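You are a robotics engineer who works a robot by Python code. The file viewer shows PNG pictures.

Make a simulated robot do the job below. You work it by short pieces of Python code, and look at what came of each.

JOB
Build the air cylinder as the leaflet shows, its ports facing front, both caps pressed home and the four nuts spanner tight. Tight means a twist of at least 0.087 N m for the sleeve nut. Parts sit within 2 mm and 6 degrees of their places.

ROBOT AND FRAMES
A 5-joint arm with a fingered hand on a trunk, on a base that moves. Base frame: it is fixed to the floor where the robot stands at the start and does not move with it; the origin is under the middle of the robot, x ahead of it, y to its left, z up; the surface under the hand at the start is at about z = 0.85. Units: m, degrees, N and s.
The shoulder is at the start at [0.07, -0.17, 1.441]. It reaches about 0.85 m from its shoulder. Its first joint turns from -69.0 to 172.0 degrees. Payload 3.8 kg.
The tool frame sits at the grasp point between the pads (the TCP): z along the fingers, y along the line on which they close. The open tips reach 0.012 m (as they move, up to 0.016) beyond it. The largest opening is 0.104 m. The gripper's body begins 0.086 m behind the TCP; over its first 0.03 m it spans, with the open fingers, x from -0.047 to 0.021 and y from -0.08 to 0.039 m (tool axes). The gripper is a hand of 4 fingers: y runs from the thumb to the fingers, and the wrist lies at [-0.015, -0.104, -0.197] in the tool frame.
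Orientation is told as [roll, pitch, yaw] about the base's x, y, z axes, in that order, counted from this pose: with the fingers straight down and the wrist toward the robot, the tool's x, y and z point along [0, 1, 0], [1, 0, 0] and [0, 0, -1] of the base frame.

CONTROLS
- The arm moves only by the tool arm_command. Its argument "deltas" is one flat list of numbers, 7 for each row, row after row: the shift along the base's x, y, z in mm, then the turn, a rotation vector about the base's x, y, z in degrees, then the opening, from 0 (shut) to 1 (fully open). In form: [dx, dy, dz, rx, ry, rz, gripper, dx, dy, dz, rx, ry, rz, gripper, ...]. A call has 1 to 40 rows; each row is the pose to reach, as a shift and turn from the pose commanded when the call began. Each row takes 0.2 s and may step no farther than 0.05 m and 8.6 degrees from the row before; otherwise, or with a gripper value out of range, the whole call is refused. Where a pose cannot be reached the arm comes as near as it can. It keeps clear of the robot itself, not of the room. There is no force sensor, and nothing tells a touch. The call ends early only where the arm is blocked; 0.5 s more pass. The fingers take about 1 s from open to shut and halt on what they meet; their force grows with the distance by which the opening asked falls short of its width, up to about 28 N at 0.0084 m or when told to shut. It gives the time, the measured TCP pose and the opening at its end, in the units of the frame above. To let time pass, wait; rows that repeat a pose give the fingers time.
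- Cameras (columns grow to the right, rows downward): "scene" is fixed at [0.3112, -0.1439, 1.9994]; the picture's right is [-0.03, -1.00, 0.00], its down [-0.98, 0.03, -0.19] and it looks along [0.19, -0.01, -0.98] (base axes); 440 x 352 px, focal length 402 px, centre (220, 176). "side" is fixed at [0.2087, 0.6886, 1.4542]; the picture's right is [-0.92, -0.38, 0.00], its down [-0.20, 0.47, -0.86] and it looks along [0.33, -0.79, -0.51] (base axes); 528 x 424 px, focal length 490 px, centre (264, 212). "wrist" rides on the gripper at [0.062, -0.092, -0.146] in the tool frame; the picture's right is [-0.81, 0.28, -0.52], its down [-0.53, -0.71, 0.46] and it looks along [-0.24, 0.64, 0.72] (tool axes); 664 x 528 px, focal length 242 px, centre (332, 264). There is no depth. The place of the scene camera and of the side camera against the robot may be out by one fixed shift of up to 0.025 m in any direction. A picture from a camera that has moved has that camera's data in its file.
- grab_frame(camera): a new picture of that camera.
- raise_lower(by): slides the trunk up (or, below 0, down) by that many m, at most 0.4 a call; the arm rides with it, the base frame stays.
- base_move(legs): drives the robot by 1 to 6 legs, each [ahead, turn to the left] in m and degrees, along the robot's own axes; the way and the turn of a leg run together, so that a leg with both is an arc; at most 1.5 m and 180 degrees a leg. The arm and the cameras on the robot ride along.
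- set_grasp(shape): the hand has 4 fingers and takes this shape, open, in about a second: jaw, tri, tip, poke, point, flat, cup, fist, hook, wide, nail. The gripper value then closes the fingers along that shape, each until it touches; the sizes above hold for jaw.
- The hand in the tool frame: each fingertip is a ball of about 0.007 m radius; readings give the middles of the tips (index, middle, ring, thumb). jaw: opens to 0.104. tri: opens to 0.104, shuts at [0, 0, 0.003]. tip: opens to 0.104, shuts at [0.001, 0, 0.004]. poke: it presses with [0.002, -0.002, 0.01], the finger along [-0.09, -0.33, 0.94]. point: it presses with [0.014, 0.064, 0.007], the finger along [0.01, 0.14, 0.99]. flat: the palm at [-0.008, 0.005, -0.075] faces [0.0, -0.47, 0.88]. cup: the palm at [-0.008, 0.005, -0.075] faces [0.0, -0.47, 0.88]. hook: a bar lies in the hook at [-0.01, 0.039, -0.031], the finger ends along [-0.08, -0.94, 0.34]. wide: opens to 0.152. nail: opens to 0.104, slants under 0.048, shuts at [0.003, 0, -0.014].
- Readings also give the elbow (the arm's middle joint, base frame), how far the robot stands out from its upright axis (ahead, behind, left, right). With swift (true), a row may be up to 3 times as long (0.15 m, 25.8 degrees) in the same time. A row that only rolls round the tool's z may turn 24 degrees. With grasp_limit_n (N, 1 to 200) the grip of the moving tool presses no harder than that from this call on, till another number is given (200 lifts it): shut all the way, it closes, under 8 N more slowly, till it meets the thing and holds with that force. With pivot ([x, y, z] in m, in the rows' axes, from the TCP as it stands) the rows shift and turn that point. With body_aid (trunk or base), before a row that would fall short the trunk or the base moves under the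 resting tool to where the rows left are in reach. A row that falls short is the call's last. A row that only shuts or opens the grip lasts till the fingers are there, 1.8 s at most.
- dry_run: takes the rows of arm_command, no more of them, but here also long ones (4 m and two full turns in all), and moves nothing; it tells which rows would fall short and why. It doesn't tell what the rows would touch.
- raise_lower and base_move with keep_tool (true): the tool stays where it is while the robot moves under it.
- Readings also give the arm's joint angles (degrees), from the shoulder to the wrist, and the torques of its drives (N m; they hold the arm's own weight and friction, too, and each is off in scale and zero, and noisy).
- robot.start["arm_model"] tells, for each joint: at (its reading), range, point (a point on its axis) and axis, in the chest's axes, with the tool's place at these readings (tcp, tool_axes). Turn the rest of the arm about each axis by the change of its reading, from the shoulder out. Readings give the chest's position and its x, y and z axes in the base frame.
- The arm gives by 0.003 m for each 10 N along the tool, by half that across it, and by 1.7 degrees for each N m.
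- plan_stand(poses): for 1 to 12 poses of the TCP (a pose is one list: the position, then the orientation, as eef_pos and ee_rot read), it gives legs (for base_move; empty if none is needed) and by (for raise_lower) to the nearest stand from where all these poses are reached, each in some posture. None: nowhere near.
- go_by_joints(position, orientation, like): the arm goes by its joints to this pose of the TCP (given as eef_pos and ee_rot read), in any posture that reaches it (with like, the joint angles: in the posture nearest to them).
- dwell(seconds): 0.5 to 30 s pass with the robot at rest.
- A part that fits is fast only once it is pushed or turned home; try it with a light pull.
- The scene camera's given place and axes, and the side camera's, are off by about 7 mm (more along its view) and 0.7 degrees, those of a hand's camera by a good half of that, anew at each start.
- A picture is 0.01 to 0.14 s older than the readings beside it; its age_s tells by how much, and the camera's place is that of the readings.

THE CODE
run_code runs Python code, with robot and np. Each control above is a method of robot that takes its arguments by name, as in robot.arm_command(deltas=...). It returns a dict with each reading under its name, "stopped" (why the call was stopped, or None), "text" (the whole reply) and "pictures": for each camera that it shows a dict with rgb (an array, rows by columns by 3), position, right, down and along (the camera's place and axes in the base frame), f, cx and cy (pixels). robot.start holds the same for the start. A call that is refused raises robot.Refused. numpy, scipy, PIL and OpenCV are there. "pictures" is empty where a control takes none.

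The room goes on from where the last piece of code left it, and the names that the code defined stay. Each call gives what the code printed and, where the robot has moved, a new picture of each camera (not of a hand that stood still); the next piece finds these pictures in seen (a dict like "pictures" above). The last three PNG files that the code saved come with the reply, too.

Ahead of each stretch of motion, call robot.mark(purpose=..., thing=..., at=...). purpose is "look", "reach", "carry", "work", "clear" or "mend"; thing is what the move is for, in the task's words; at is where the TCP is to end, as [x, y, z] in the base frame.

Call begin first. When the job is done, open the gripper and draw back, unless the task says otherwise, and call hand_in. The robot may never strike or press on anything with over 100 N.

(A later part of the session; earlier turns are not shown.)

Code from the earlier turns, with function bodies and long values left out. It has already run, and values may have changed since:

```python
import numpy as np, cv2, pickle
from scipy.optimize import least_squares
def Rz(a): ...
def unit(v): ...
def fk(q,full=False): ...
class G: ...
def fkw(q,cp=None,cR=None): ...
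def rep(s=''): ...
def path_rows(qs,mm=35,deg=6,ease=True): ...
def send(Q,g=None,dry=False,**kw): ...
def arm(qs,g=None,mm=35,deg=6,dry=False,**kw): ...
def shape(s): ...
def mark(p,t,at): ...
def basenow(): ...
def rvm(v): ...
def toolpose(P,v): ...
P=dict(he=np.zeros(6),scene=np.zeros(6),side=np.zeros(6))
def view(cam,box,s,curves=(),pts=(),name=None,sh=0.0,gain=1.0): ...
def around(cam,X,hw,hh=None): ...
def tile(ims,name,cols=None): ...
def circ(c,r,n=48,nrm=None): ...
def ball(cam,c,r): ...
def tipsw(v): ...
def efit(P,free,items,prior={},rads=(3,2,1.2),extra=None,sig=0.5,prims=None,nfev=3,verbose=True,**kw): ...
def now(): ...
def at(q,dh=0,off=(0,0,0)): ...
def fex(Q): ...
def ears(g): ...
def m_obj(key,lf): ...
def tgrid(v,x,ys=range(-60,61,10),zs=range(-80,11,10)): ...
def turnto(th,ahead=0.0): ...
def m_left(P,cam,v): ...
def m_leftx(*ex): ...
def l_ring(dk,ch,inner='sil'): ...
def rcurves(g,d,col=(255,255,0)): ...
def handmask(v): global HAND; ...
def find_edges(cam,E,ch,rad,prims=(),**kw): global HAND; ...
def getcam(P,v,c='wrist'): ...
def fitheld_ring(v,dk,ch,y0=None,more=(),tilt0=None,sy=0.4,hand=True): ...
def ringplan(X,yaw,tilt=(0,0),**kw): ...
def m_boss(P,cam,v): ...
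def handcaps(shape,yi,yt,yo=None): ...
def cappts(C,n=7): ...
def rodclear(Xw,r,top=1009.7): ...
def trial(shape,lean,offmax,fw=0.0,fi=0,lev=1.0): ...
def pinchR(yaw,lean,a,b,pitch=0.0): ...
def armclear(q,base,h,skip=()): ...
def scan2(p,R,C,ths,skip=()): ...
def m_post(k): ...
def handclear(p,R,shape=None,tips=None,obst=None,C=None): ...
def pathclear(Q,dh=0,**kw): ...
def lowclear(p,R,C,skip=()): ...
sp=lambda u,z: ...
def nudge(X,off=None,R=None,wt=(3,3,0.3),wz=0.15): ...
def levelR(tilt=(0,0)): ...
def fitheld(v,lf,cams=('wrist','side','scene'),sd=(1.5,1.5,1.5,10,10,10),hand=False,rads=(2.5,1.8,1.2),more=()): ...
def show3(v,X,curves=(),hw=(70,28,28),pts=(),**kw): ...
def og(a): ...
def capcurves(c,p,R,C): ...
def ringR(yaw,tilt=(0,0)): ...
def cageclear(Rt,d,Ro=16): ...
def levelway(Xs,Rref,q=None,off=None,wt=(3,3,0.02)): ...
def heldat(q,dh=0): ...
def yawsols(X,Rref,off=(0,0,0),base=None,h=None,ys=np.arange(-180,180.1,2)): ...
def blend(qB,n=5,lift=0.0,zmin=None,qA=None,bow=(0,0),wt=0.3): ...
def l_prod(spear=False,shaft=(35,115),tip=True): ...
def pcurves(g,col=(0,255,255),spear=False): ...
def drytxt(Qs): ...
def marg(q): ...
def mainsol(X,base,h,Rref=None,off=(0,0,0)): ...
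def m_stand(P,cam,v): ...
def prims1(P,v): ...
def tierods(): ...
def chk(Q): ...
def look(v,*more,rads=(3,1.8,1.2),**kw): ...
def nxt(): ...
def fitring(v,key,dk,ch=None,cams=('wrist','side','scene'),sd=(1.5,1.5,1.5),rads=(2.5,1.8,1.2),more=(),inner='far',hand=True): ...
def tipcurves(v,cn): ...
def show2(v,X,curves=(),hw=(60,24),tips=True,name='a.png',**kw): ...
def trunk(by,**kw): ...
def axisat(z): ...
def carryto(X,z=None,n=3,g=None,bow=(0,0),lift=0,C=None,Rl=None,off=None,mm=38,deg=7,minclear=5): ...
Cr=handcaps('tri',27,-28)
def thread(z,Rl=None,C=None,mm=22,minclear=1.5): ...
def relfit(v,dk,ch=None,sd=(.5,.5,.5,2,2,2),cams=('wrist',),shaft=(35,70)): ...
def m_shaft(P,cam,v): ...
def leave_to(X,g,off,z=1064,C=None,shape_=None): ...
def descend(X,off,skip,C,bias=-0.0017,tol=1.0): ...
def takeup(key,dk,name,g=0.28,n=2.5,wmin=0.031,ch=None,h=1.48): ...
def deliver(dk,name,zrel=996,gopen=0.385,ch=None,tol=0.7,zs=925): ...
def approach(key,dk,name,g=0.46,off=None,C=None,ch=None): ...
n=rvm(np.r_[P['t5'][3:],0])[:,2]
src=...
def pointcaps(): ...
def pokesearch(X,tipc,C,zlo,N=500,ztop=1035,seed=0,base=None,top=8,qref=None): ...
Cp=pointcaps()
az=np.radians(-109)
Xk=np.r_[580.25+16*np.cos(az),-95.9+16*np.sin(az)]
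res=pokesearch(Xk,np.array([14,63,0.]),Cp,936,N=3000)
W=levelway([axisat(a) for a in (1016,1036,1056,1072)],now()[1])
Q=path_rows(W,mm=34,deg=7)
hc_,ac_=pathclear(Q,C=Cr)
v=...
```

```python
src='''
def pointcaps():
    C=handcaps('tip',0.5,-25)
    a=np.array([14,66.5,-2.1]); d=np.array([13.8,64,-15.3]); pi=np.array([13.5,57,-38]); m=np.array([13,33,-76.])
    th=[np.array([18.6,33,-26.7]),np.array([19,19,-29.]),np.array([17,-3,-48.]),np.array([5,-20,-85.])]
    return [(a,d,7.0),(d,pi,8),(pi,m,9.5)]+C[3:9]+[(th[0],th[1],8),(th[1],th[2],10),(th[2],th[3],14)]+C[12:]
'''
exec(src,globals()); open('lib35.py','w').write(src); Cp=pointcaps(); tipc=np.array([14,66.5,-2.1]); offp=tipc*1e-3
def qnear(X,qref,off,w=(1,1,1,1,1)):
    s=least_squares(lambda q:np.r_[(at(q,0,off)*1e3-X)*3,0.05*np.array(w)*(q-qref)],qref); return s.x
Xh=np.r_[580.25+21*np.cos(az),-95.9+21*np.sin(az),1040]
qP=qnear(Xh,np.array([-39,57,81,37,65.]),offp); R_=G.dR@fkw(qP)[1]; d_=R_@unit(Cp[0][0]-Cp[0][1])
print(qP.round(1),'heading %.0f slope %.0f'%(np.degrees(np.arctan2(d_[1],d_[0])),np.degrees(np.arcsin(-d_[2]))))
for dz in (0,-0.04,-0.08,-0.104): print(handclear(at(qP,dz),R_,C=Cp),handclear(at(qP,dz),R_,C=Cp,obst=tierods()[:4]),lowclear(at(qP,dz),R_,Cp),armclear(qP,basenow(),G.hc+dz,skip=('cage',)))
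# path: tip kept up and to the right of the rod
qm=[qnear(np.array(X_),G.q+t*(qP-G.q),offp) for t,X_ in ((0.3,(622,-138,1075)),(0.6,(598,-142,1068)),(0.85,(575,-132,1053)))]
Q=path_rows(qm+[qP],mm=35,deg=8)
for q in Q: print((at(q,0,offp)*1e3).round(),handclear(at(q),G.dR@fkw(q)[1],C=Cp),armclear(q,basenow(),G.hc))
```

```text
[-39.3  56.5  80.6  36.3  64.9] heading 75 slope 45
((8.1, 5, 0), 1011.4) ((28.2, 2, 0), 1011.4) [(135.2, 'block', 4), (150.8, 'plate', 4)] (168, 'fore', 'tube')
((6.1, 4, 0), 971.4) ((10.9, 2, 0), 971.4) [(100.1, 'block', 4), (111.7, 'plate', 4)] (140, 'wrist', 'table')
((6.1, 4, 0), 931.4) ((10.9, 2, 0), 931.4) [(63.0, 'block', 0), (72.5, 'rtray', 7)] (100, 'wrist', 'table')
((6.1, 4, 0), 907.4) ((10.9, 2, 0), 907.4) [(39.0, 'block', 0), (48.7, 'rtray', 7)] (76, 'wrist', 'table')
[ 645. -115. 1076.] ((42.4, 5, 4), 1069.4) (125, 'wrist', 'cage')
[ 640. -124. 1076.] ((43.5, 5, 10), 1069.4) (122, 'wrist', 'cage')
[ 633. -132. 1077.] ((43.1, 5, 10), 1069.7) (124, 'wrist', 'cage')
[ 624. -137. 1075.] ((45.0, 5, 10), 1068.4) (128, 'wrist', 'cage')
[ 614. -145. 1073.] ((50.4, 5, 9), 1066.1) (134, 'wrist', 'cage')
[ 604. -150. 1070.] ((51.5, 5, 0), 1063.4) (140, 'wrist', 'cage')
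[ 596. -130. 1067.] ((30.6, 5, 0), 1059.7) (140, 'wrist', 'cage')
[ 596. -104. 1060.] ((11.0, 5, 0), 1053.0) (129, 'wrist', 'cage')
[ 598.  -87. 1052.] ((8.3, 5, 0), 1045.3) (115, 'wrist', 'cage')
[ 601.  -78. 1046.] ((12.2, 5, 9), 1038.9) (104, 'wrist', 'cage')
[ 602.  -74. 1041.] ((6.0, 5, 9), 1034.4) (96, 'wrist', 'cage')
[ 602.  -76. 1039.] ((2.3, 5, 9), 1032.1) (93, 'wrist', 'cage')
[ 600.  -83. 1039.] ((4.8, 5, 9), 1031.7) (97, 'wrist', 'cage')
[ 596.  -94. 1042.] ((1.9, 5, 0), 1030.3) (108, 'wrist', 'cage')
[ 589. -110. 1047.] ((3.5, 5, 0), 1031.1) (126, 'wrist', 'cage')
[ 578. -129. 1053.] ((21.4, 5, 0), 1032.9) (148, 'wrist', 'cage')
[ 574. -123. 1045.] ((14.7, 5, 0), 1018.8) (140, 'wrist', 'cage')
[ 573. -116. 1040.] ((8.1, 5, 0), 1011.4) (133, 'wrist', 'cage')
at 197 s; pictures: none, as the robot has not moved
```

```python
src='''
def qnear(X,qref,off,w=(1,1,1,1,1),q0=None,wp=3):
    s=least_squares(lambda q:np.r_[(at(q,0,off)*1e3-X)*wp,0.05*np.array(w)*(q-qref)],qref if q0 is None else q0); return s.x
def curveway(qB,off,ctrl,n=10,qA=None,wp=0.02,w=(1,1,1,1,1)):
    """joints nearly straight, tool point off drawn toward a Bezier curve with these inner control points (mm)"""
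    qA=G.q if qA is None else qA; pts=[at(qA,0,off)*1e3]+[np.array(c,float) for c in ctrl]+[at(qB,0,off)*1e3]; W=[]; q=qA
    for t in np.arange(1,n)/n:
        b=pts
        while len(b)>1: b=[(1-t)*x+t*y for x,y in zip(b[:-1],b[1:])]
        q=qnear(b[0],qA+t*(qB-qA),off,w,wp=wp); W.append(q)
    return W+[qB]
'''
exec(src,globals()); open('lib36.py','w').write(src)
for wp in (0.1,0.04):
    Q=path_rows(curveway(qP,offp,[(640,-170,1085),(580,-175,1080)],wp=wp),mm=35,deg=8); print(wp,len(Q))
    for q in Q: print((at(q,0,offp)*1e3).round(),q.round(),handclear(at(q),G.dR@fkw(q)[1],C=Cp)[0],armclear(q,basenow(),G.hc))
```

```text
0.1 19
[ 646. -116. 1078.] [-10.  38. 122. -95.  71.] (43.6, 5, 4) (125, 'wrist', 'cage')
[ 644. -127. 1079.] [-15.  42. 124. -90.  71.] (46.2, 5, 10) (123, 'wrist', 'cage')
[ 639. -138. 1079.] [-22.  48. 125. -84.  71.] (46.9, 5, 10) (124, 'wrist', 'cage')
[ 632. -147. 1078.] [-28.  54. 126. -79.  71.] (50.6, 5, 10) (127, 'wrist', 'cage')
[ 623. -153. 1076.] [-34.  60. 127. -75.  71.] (55.7, 5, 10) (133, 'wrist', 'cage')
[ 611. -156. 1071.] [-39.  66. 128. -72.  72.] (57.9, 5, 9) (138, 'wrist', 'cage')
[ 602. -139. 1065.] [-42.  69. 128. -65.  72.] (39.2, 5, 0) (137, 'wrist', 'cage')
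[ 603. -113. 1058.] [-43.  69. 125. -55.  72.] (18.4, 5, 0) (127, 'wrist', 'cage')
[ 605.  -96. 1050.] [-43.  70. 121. -43.  72.] (12.5, 5, 0) (114, 'wrist', 'cage')
[ 608.  -87. 1044.] [-43.  70. 116. -32.  72.] (9.2, 5, 9) (104, 'wrist', 'cage')
[ 610.  -84. 1040.] [-44.  70. 110. -20.  72.] (3.9, 5, 9) (97, 'wrist', 'cage')
[ 611.  -86. 1038.] [-44.  70. 105.  -9.  71.] (2.9, 5, 9) (96, 'wrist', 'cage')
[ 610.  -94. 1038.] [-44.  70.  99.   3.  71.] (10.9, 5, 9) (102, 'wrist', 'cage')
[ 608. -105. 1042.] [-44.  70.  93.  14.  71.] (16.1, 5, 0) (115, 'wrist', 'cage')
[ 603. -121. 1049.] [-44.  70.  86.  26.  70.] (21.3, 5, 0) (134, 'wrist', 'cage')
[ 596. -141. 1059.] [-44.  70.  80.  37.  69.] (36.7, 5, 0) (158, 'wrist', 'cage')
[ 581. -137. 1054.] [-43.  67.  79.  39.  67.] (29.5, 5, 0) (155, 'wrist', 'cage')
[ 575. -123. 1043.] [-41.  60.  80.  37.  66.] (15.1, 5, 0) (140, 'wrist', 'cage')
[ 573. -116. 1040.] [-39.  56.  81.  36.  65.] (8.1, 5, 0) (133, 'wrist', 'cage')
0.04 16
[ 647. -116. 1077.] [-10.  38. 122. -95.  71.] (42.7, 5, 4) (124, 'wrist', 'cage')
[ 646. -127. 1076.] [-15.  42. 123. -89.  71.] (44.2, 5, 10) (120, 'wrist', 'cage')
[ 644. -136. 1073.] [-22.  48. 124. -82.  71.] (42.4, 5, 10) (117, 'wrist', 'cage')
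[ 639. -142. 1069.] [-28.  53. 124. -75.  71.] (42.4, 5, 10) (117, 'wrist', 'cage')
[ 634. -145. 1062.] [-33.  59. 123. -68.  71.] (42.3, 5, 10) (117, 'wrist', 'cage')
[ 627. -143. 1052.] [-38.  64. 122. -60.  71.] (40.4, 5, 10) (115, 'wrist', 'cage')
[ 622. -138. 1039.] [-42.  68. 119. -50.  71.] (32.6, 3, 0) (111, 'wrist', 'cage')
[ 624. -123. 1031.] [-43.  68. 114. -38.  71.] (24.0, 5, 9) (102, 'wrist', 'cage')
[ 625. -118. 1024.] [-43.  68. 109. -26.  71.] (22.9, 5, 9) (97, 'wrist', 'cage')
[ 627. -118. 1020.] [-43.  68. 103. -14.  71.] (22.6, 3, 0) (98, 'wrist', 'cage')
[ 625. -122. 1020.] [-43.  68.  97.  -3.  70.] (21.0, 3, 0) (106, 'wrist', 'cage')
[ 621. -128. 1024.] [-43.  68.  92.   9.  70.] (19.2, 3, 0) (118, 'wrist', 'cage')
[ 611. -132. 1034.] [-43.  68.  86.  21.  69.] (21.1, 3, 0) (133, 'wrist', 'cage')
[ 592. -131. 1044.] [-43.  66.  82.  31.  68.] (24.1, 5, 0) (142, 'wrist', 'cage')
[ 576. -121. 1042.] [-41.  60.  81.  35.  66.] (12.8, 5, 0) (137, 'wrist', 'cage')
[ 573. -116. 1040.] [-39.  56.  81.  36.  65.] (8.1, 5, 0) (133, 'wrist', 'cage')
at 197 s; pictures: none, as the robot has not moved
```

```python
Q=path_rows(curveway(qP,offp,[(640,-170,1085),(580,-175,1080)],wp=0.035),mm=35,deg=8); hc_,ac_=pathclear(Q,C=Cp)
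if hc_>7 and chk(Q):
    mark('mend','dark ring',at(qP,-0.085)); send(Q); rep(); v=look(nxt(),m_shaft); print(tipsw(v)[0]*1e3)
    p,R=now(); tp=(p+R@offp)*1e3; hcl=handclear(p+[0,0,-0.082],R,C=Cp); print(tp,hcl)
    if hcl[0][0]>3.5:
        trunk((957-tp[2])*1e-3); v=look(nxt(),m_shaft); print(tipsw(v)[0]*1e3)
    show3(v,axisat(940),rcurves(P['t5'],P['d_dark2'],(0,255,255)),hw=(50,22,22),gain=1.4)
```

```text
hand (8.1, 5, 0) low 1011.4 arm (96, 'wrist', 'cage')
 t200.2 p [ 0.5402 -0.1621  1.0039] rpy [ 22.4 -28.   41.8] w0.0000 h1.4800 base [ 0.0288 -0.0272 37.    ] | meas-model mm [-1.  -1.2  1.6] deg [ 0.3  0.2 -0. ]
n 455 med|r| 0.19
s89 [ 0.19  0.47  0.01 -0.01 -0.08 -0.12] +- [0.12 0.07 0.21 0.03 0.04 0.02]
corr mm [-1.85 -0.04  1.64] deg [ 0.28  0.17 -0.1 ]
[ 569.9659 -116.5827 1036.9964]
[ 572.5625 -115.0233 1041.623 ] ((5.7, 4, 0), 931.0)
n 411 med|r| 0.22
s90 [ 0.45 -0.35 -0.41 -0.08  0.03 -0.08] +- [0.12 0.1  0.23 0.03 0.04 0.02]
corr mm [-1.27  0.28  2.36] deg [ 0.02 -0.11 -0.19]
[ 570.432  -116.1515  953.0492]
at 202 s; pictures: scene, wrist, side, a.png
```

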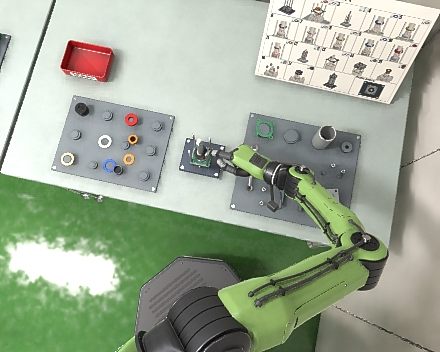

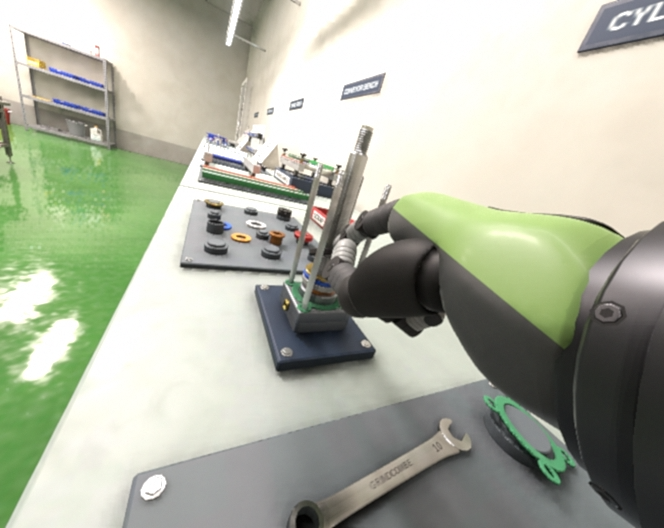

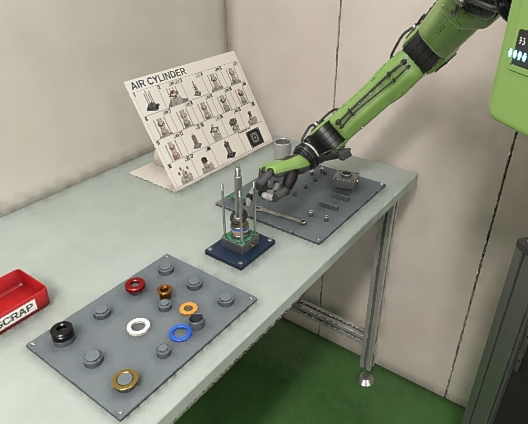

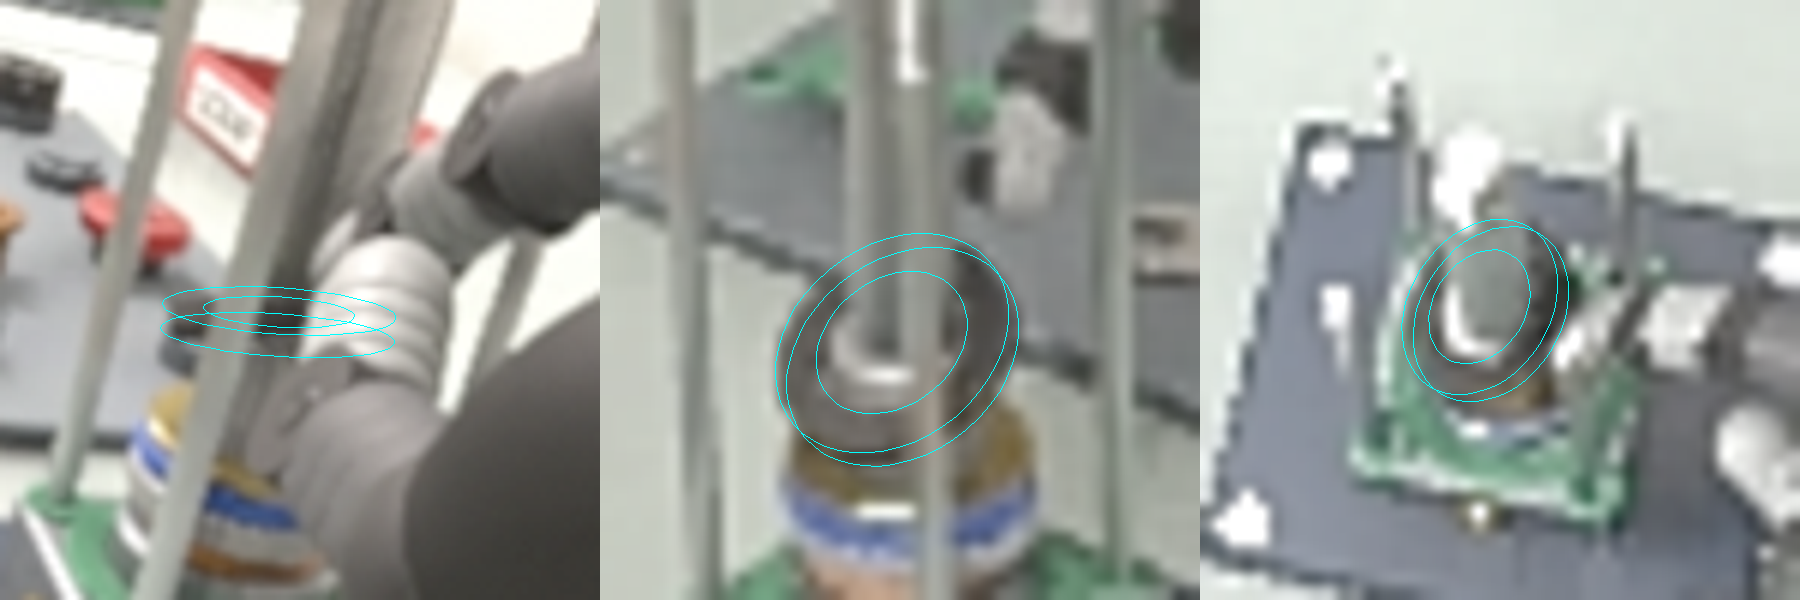

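```python
print(G.tips*1e3); v=G.v; T=tipsw(v)[0]; p,R=toolpose(P,v)
ims=[]
for vv,cn,h in (('s88','side',10),('s89','side',10),(v,'side',10),('s89','scene',8),(v,'scene',8),('s89','wrist',28)):
    c=getcam(P,vv,cn); Tt=tipsw(vv)[0]; ims.append(view(c,around(c,Tt,h),290/h,curves=[ball(c,Tt,0.0067)],gain=1.3))
tile(ims,'a.png',3)
ims=[]
for vv,cn,h in (('s76','side',14),('s83','side',14),('s50','side',12),('s46','wrist',25),('s76','wrist',25),('s65','side',12)):
    c=getcam(P,vv,cn); Tt=tipsw(vv)[0]; ims.append(view(c,around(c,Tt,h),290/h,curves=[ball(c,Tt,0.0067)],gain=1.3))
tile(ims,'b.png',3)
```

```text
[[ 13.5  61.7   0.6]
 [-10.2  -7.5 -57.4]
 [-24.6  -8.4 -63.1]
 [ 18.2  31.  -26.8]]
at 202 s; pictures: a.png, b.png
```

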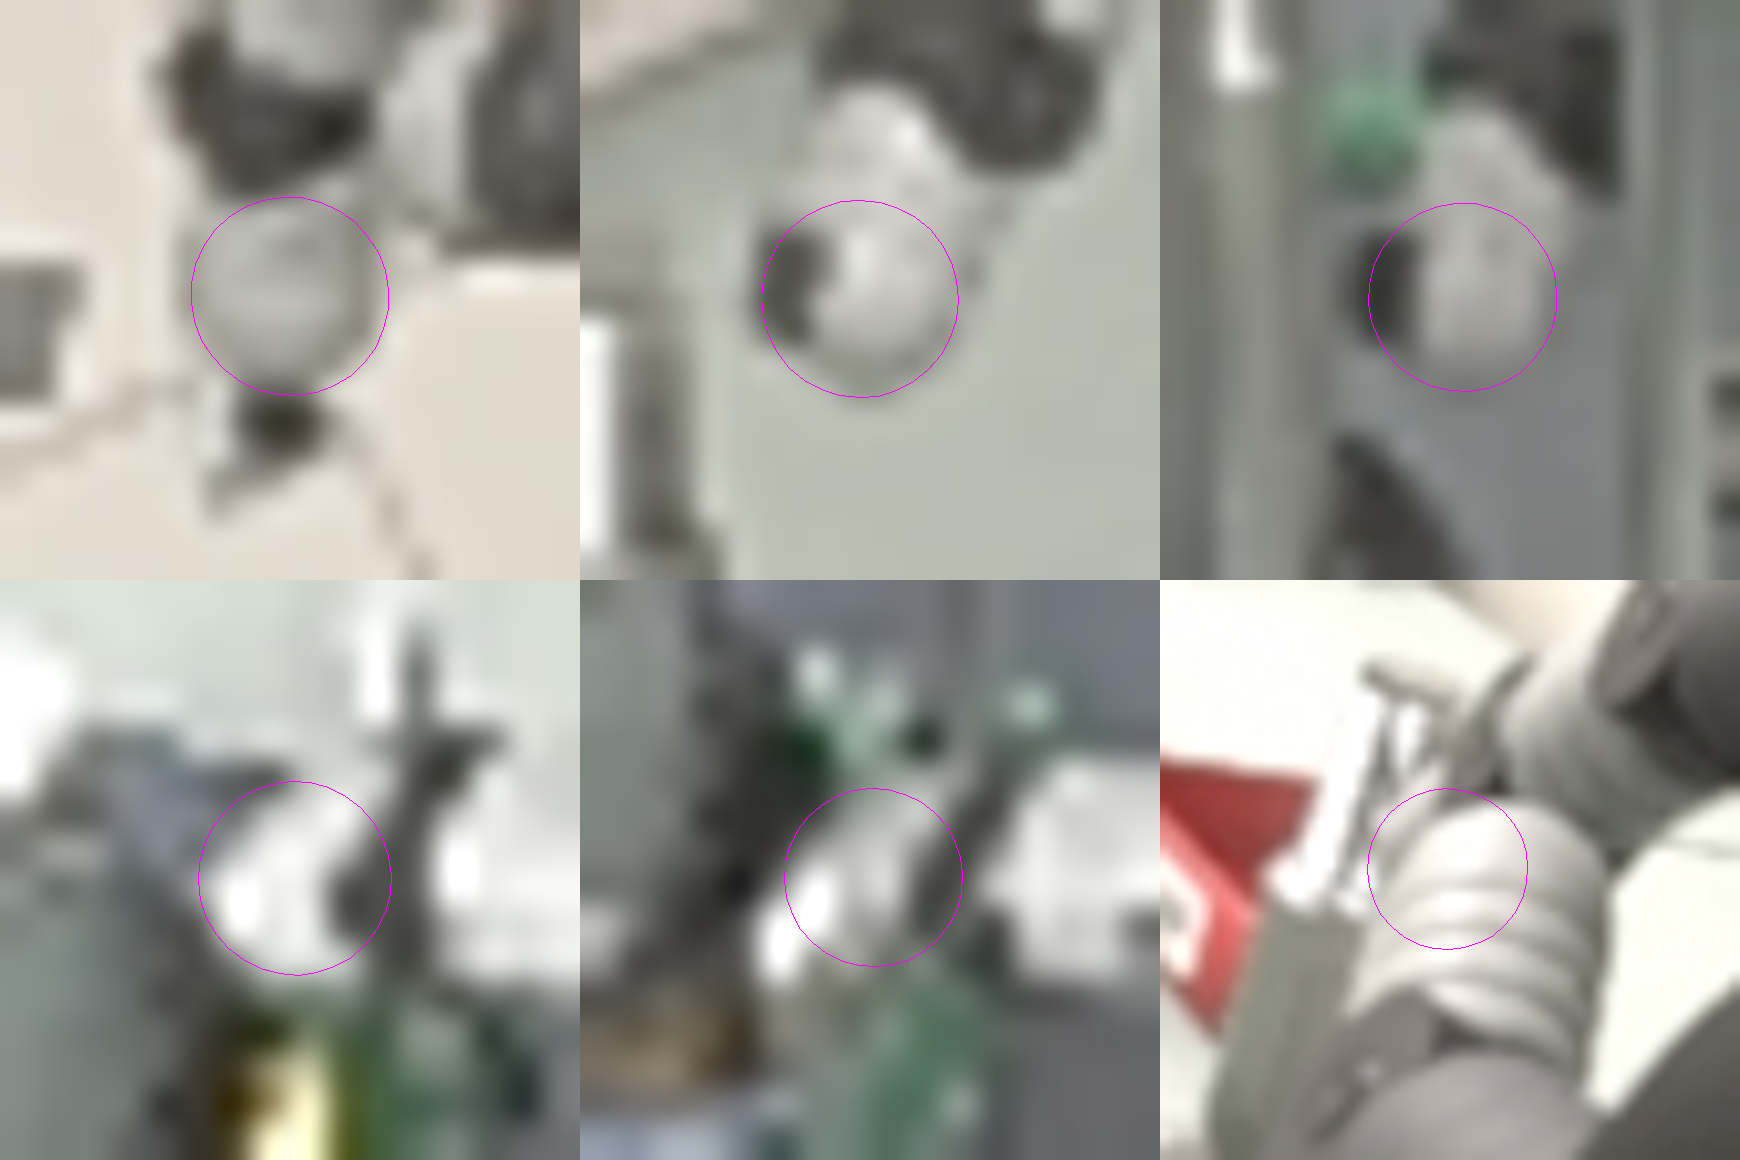

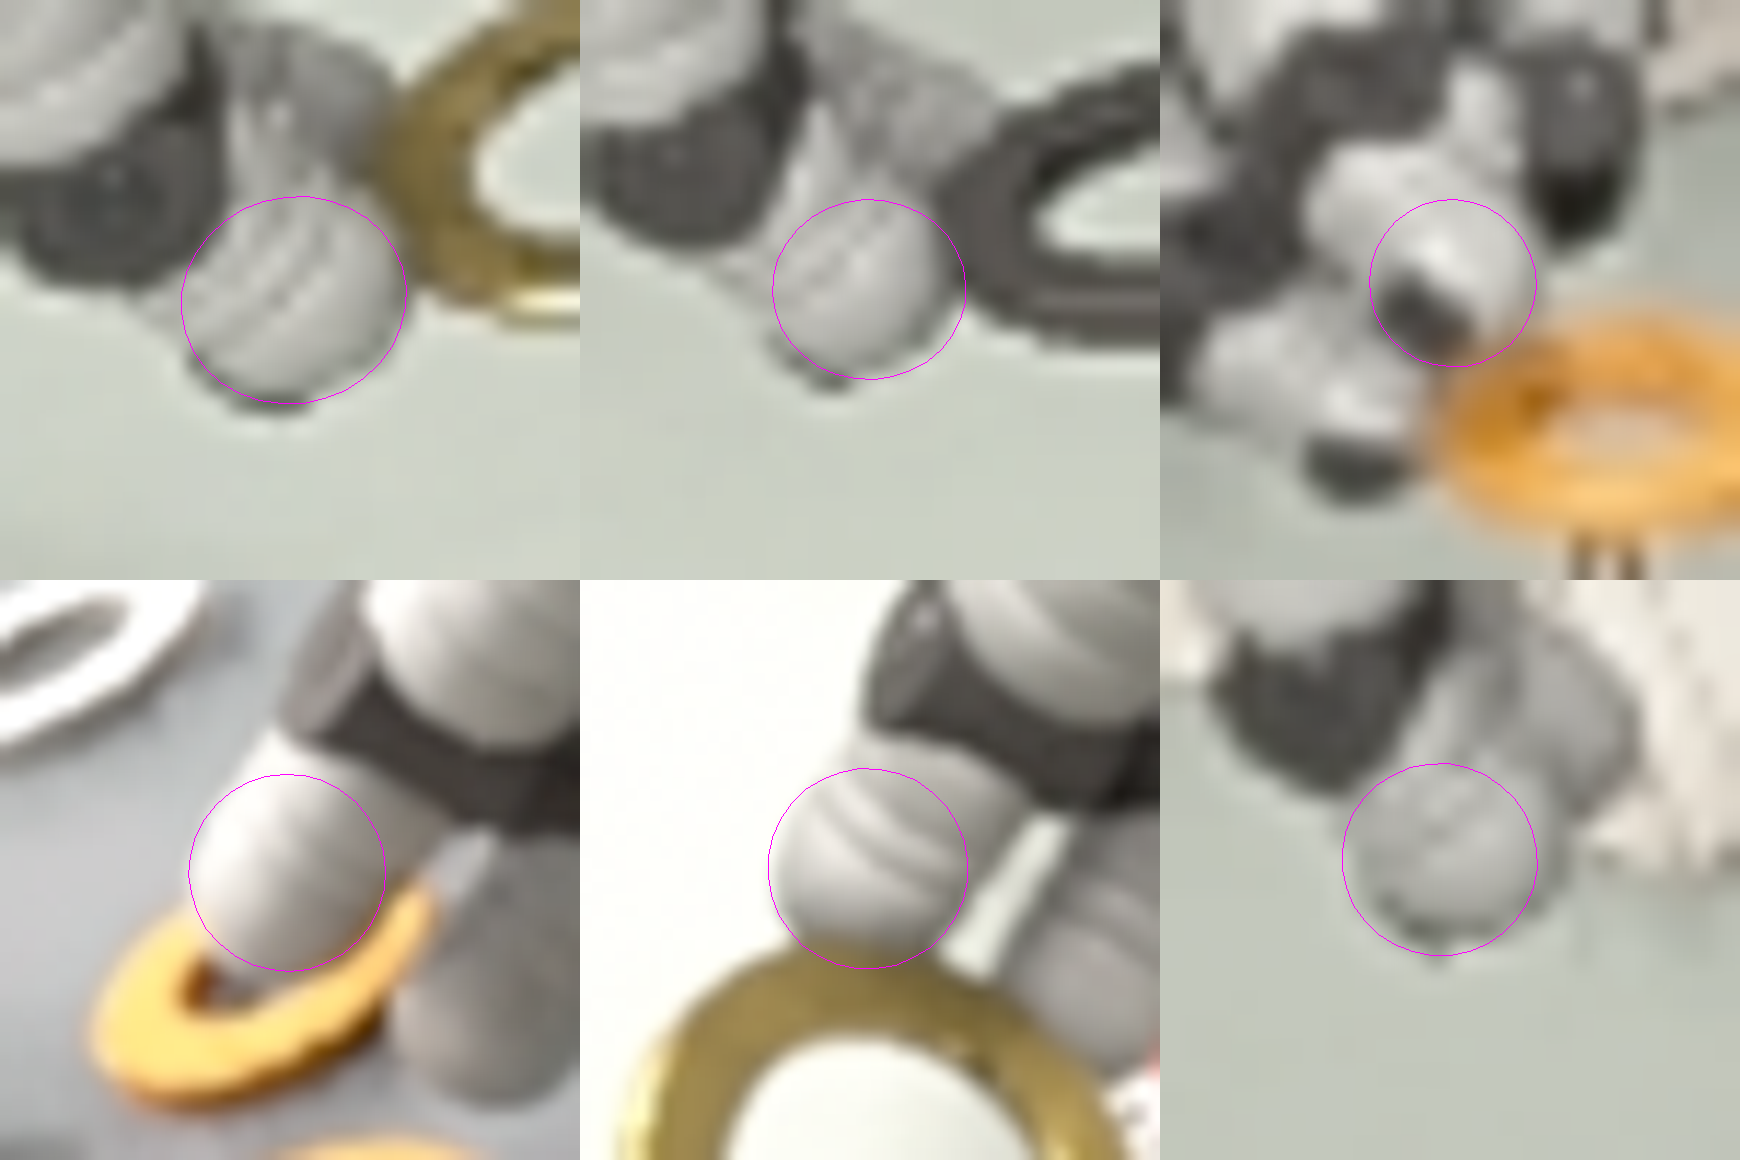

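```python
offp=np.array([13.7,62.3,0.2])*1e-3
def radial(r,z,a=az): return np.r_[580.3+r*np.cos(a),-95.9+r*np.sin(a),z]
def tipway(Xs,off,q=None):
    q=G.q if q is None else q; W=[]
    for X in Xs: q=qnear(np.array(X),q,off); W.append(q)
    return W
W=tipway([radial(16,955)],offp); mark('mend','dark ring',at(W[-1])); arm(W,mm=6)
v=look(nxt(),m_shaft); t=tipsw(v)[0]*1e3; print(t,np.linalg.norm(t[:2]-[580.3,-95.9]),G.tips[0]*1e3)
show3(v,axisat(940),rcurves(P['t5'],P['d_dark2'],(0,255,255)),hw=(50,20,16),gain=1.4)
```

```text
n 407 med|r| 0.21
s91 [ 0.36  0.54  0.58 -0.04 -0.03 -0.07] +- [0.11 0.09 0.21 0.03 0.04 0.02]
corr mm [-1.82 -0.19  1.67] deg [0.02 0.35 0.  ]
[ 574.4559 -111.6483  953.3797] 16.797708684041183 [13.5 61.7  0.6]
at 203 s; pictures: scene, wrist, side, a.png
```

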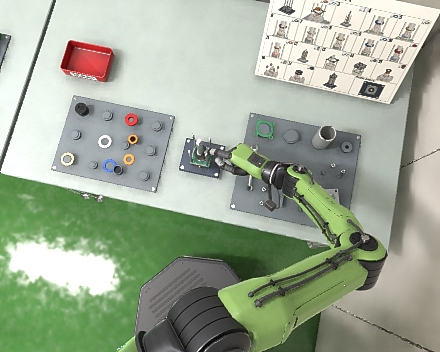

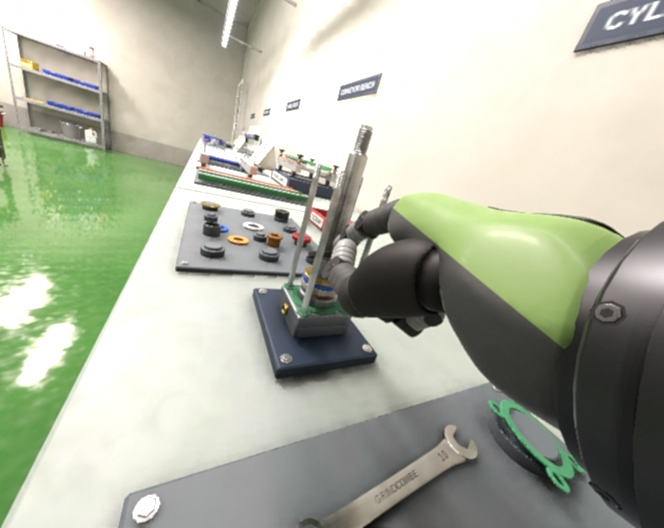

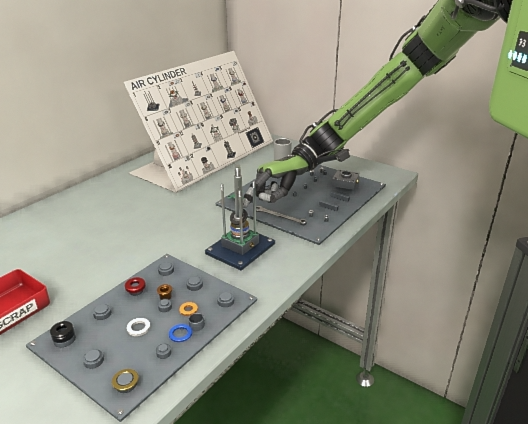

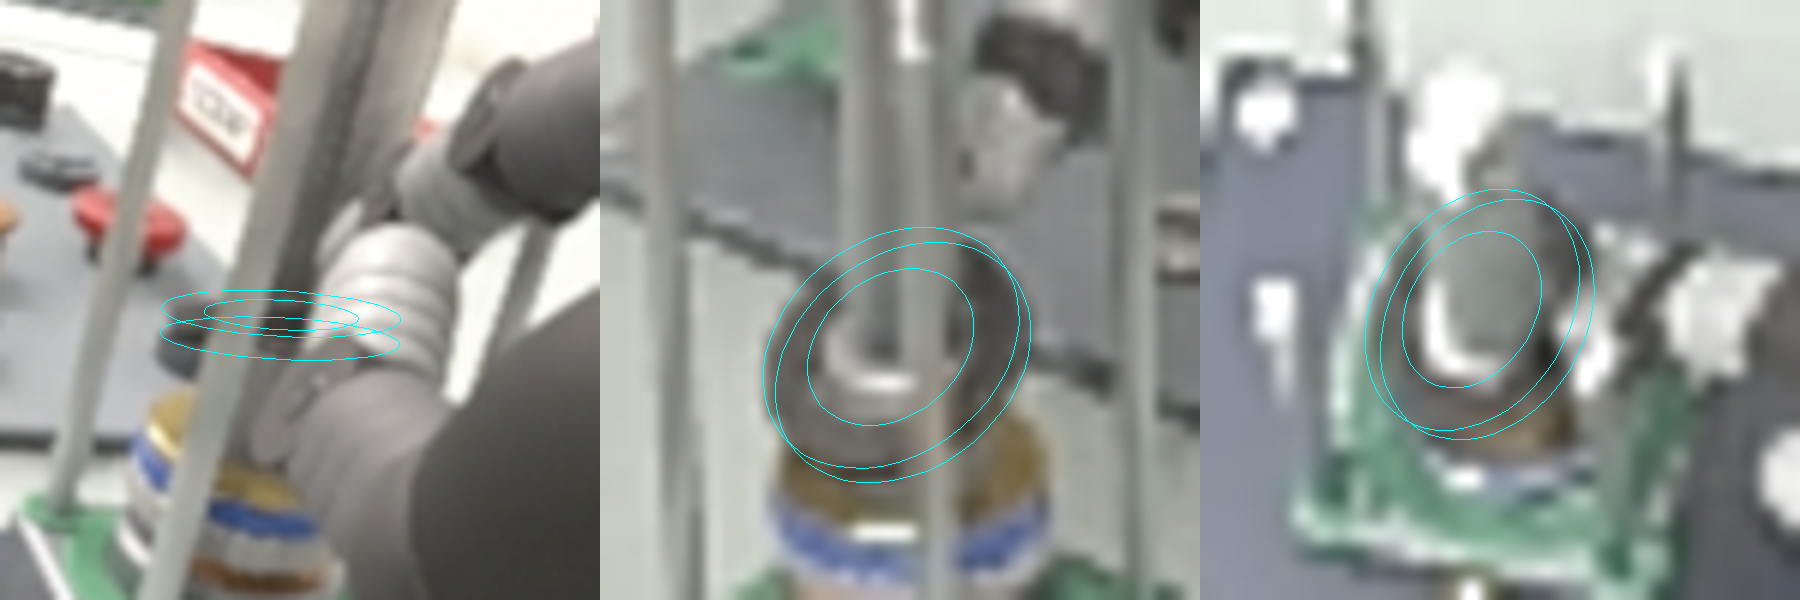

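```python
mo=m_obj('t5',l_ring('d_dark2','dark',None))
efit(P,['t5'],[('s87','wrist',mo),('s88','wrist',mo),('s89','wrist',mo),('s87','side',mo),('s89','side',mo),('s89','scene',mo),('s90','scene',mo)],prior=dict(t5=(P['t5'].copy(),[3,3,3,15,15])),rads=(3,2,1.3),prims=G.prims); print(P['t5'].round(1))
Rr=rvm(np.r_[P['t5'][3:],0]); n=Rr[:,2]; a2=np.arctan2(-n[1],-n[0]); u=unit(np.array([0,0,1.])-n*n[2]); e=P['t5'][:3]+19.1*u+2*n; print('high az',np.degrees(a2),'edge',e,np.linalg.norm(e[:2]-[580.3,-95.9]))
ze=e[2]+6.7
W=tipway([radial(15.0,ze+1.5,a2),radial(15.2,ze-1.5,a2),radial(16.8,ze-4.5,a2),radial(18.5,ze-7.5,a2),radial(20,ze-10.5,a2)],offp)
tq0=G.tq.copy(); mark('mend','dark ring',at(W[-1])); send(np.array(W)); print(G.tq-tq0)
v=look(nxt(),m_shaft); t=tipsw(v)[0]*1e3; print(t,np.linalg.norm(t[:2]-[580.3,-95.9]),G.tips[0]*1e3)
show3(v,axisat(930),(),hw=(50,20,16),gain=1.4)
```

```text
n 140 med|r| 0.31
[580.4 -93.3 933.6 -23.3   9.6]
high az -112.41681774523758 edge [ 574.1078 -108.4999  943.5102] 14.039254683740634
[-1.62 -1.24 -0.11 -0.23 -0.03]
n 407 med|r| 0.19
s92 [-0.05  0.59  0.24  0.02 -0.   -0.05] +- [0.12 0.1  0.22 0.03 0.04 0.02]
corr mm [-1.44  0.05  1.89] deg [ 0.16 -0.23  0.21]
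[ 572.7278 -113.8255  942.8022] 19.459267912016102 [14.6 63.7 -1.6]
at 204 s; pictures: scene, wrist, side, a.png
```

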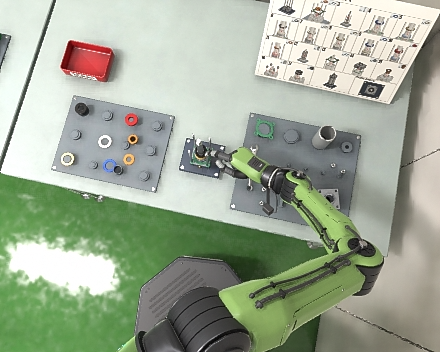

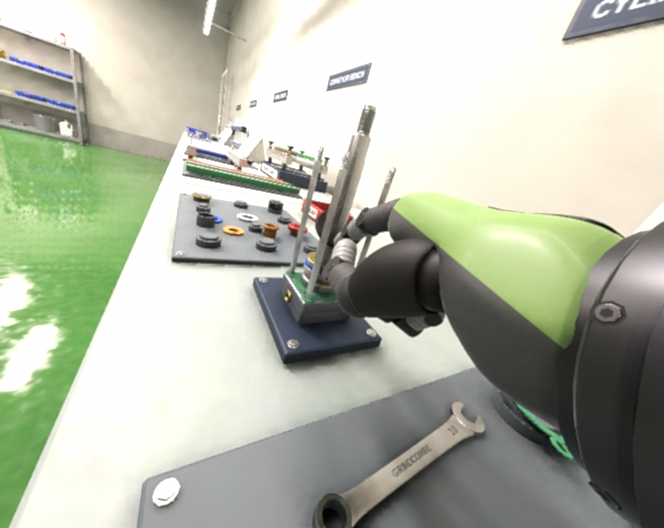

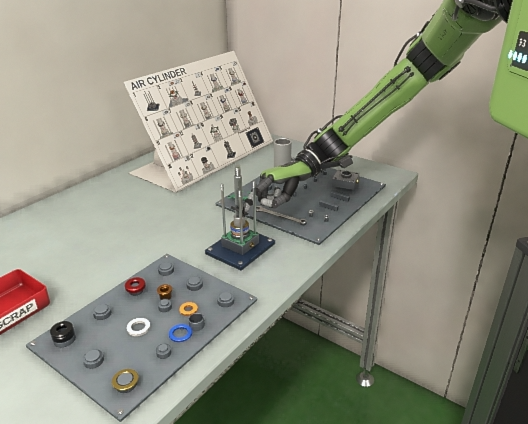

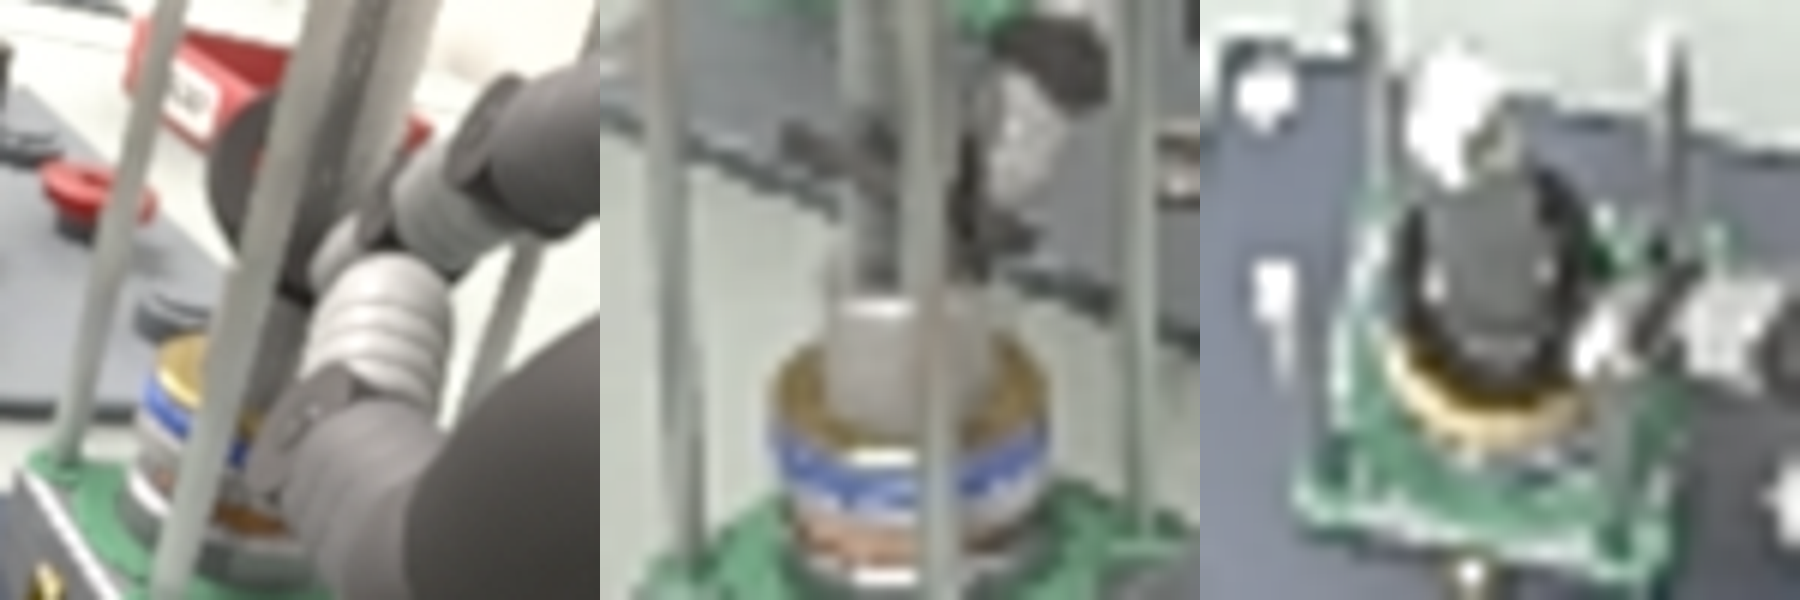

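```python
v=G.v; mo=m_obj('t5',l_ring('d_dark2','dark',None))
for x0 in ((581,-94,943,30,-12),(580,-96,941,25,-10),(582,-93,945,35,-14),(581,-94,943,38,-5)):
    P['t5']=np.array(x0,float); efit(P,['t5'],[(v,'wrist',mo),(v,'side',mo),(v,'scene',mo)],prior=dict(t5=(P['t5'].copy(),[3,3,3,15,15])),rads=(3,2,1.3),prims=G.prims); print(P['t5'].round(1))
hubc=[(circ(axisat(z)*1e-3,r*1e-3),(255,0,0)) for z,r in ((931.8,11.8),)]
show3(v,axisat(936),rcurves(P['t5'],P['d_dark2'],(0,255,255))+hubc,hw=(40,16,14),gain=1.4)
c=getcam(P,v,'side'); a=view(c,around(c,axisat(936)*1e-3,16),24,sh=1.0,gain=1.4); c=getcam(P,v); b=view(c,around(c,axisat(936)*1e-3,40),9.6,sh=0.5,gain=1.4); tile([a,b],'b.png')
```

```text
n 51 med|r| 0.23
[579.5 -95.9 943.5  31.2  -0.6]
n 48 med|r| 0.40
[579.7 -96.1 943.8  24.5 -16.9]
n 58 med|r| 0.35
[580.8 -94.3 945.7  26.4  -8.8]
n 50 med|r| 0.33
[579.3 -93.6 944.   47.3   3.1]
at 204 s; pictures: a.png, b.png
```

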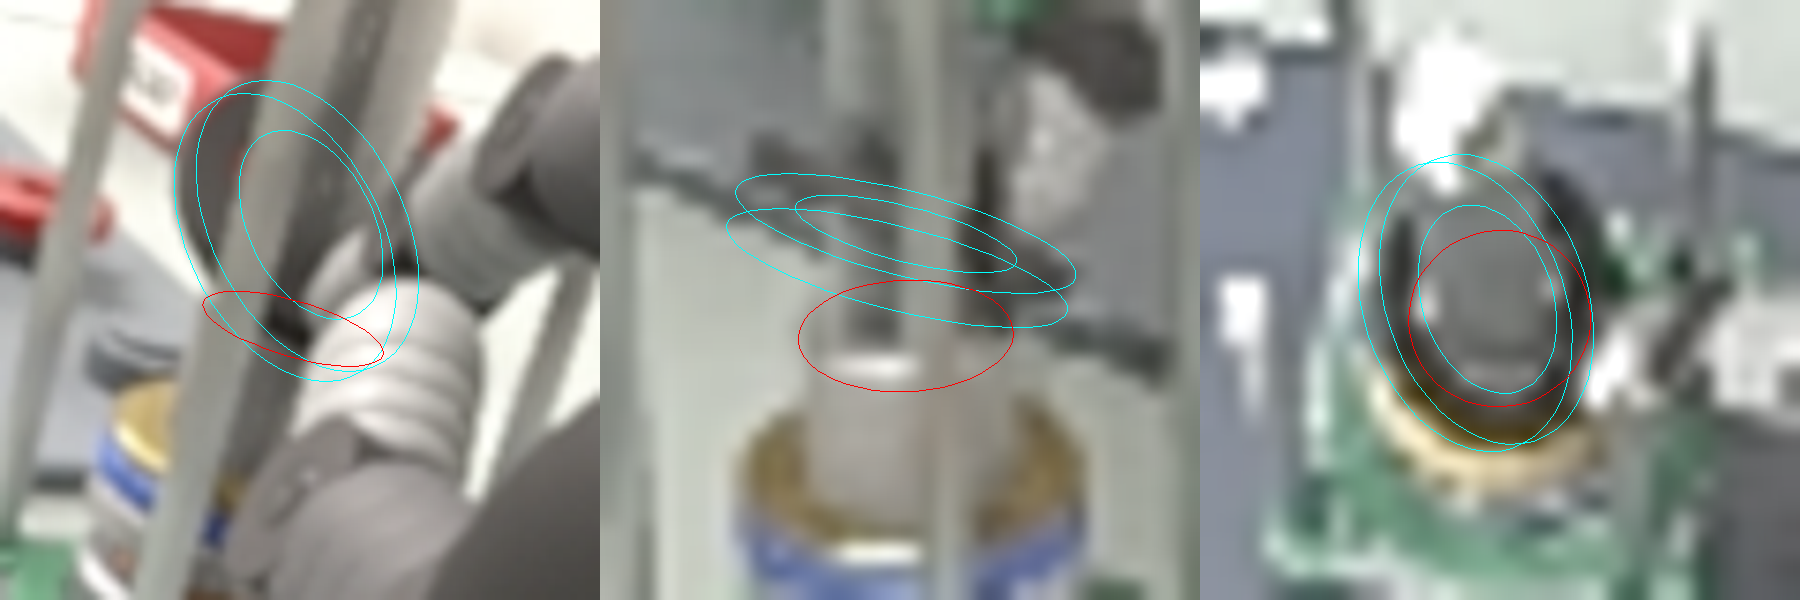

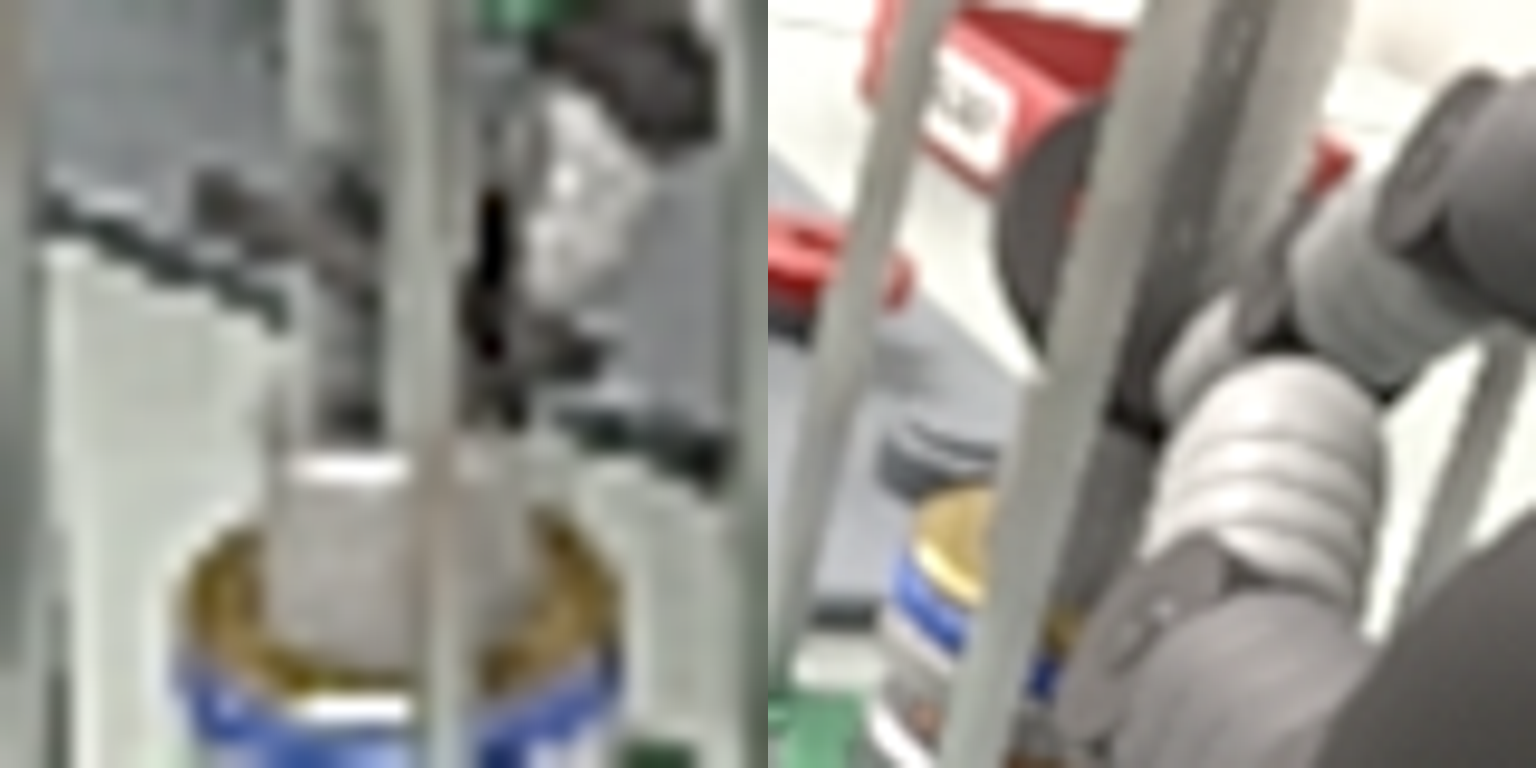

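```python
print(at(G.q,0,offp)*1e3)
W=tipway([radial(19.6,941.2,a2),radial(19.6,942.4,a2),radial(19.8,943.4,a2),radial(20.0,944.2,a2)],offp)
mark('mend','dark ring',at(W[-1])); send(np.array(W))
v=look(nxt(),m_shaft); t=tipsw(v)[0]*1e3; print(t,np.linalg.norm(t[:2]-[580.3,-95.9]),G.tips[0]*1e3)
show3(v,axisat(930),(),hw=(50,20,16),gain=1.4,sh=0.5)
```

```text
[ 572.574  -114.1201  940.3733]
n 396 med|r| 0.18
s93 [ 0.08  0.38  0.35  0.04 -0.05 -0.06] +- [0.12 0.1  0.23 0.03 0.04 0.02]
corr mm [-2.07 -0.02  1.42] deg [ 0.19 -0.05 -0.43]
[ 572.0908 -114.8753  943.9832] 20.67495739020336 [14.2 62.1 -0.1]
at 206 s; pictures: scene, wrist, side, a.png
```

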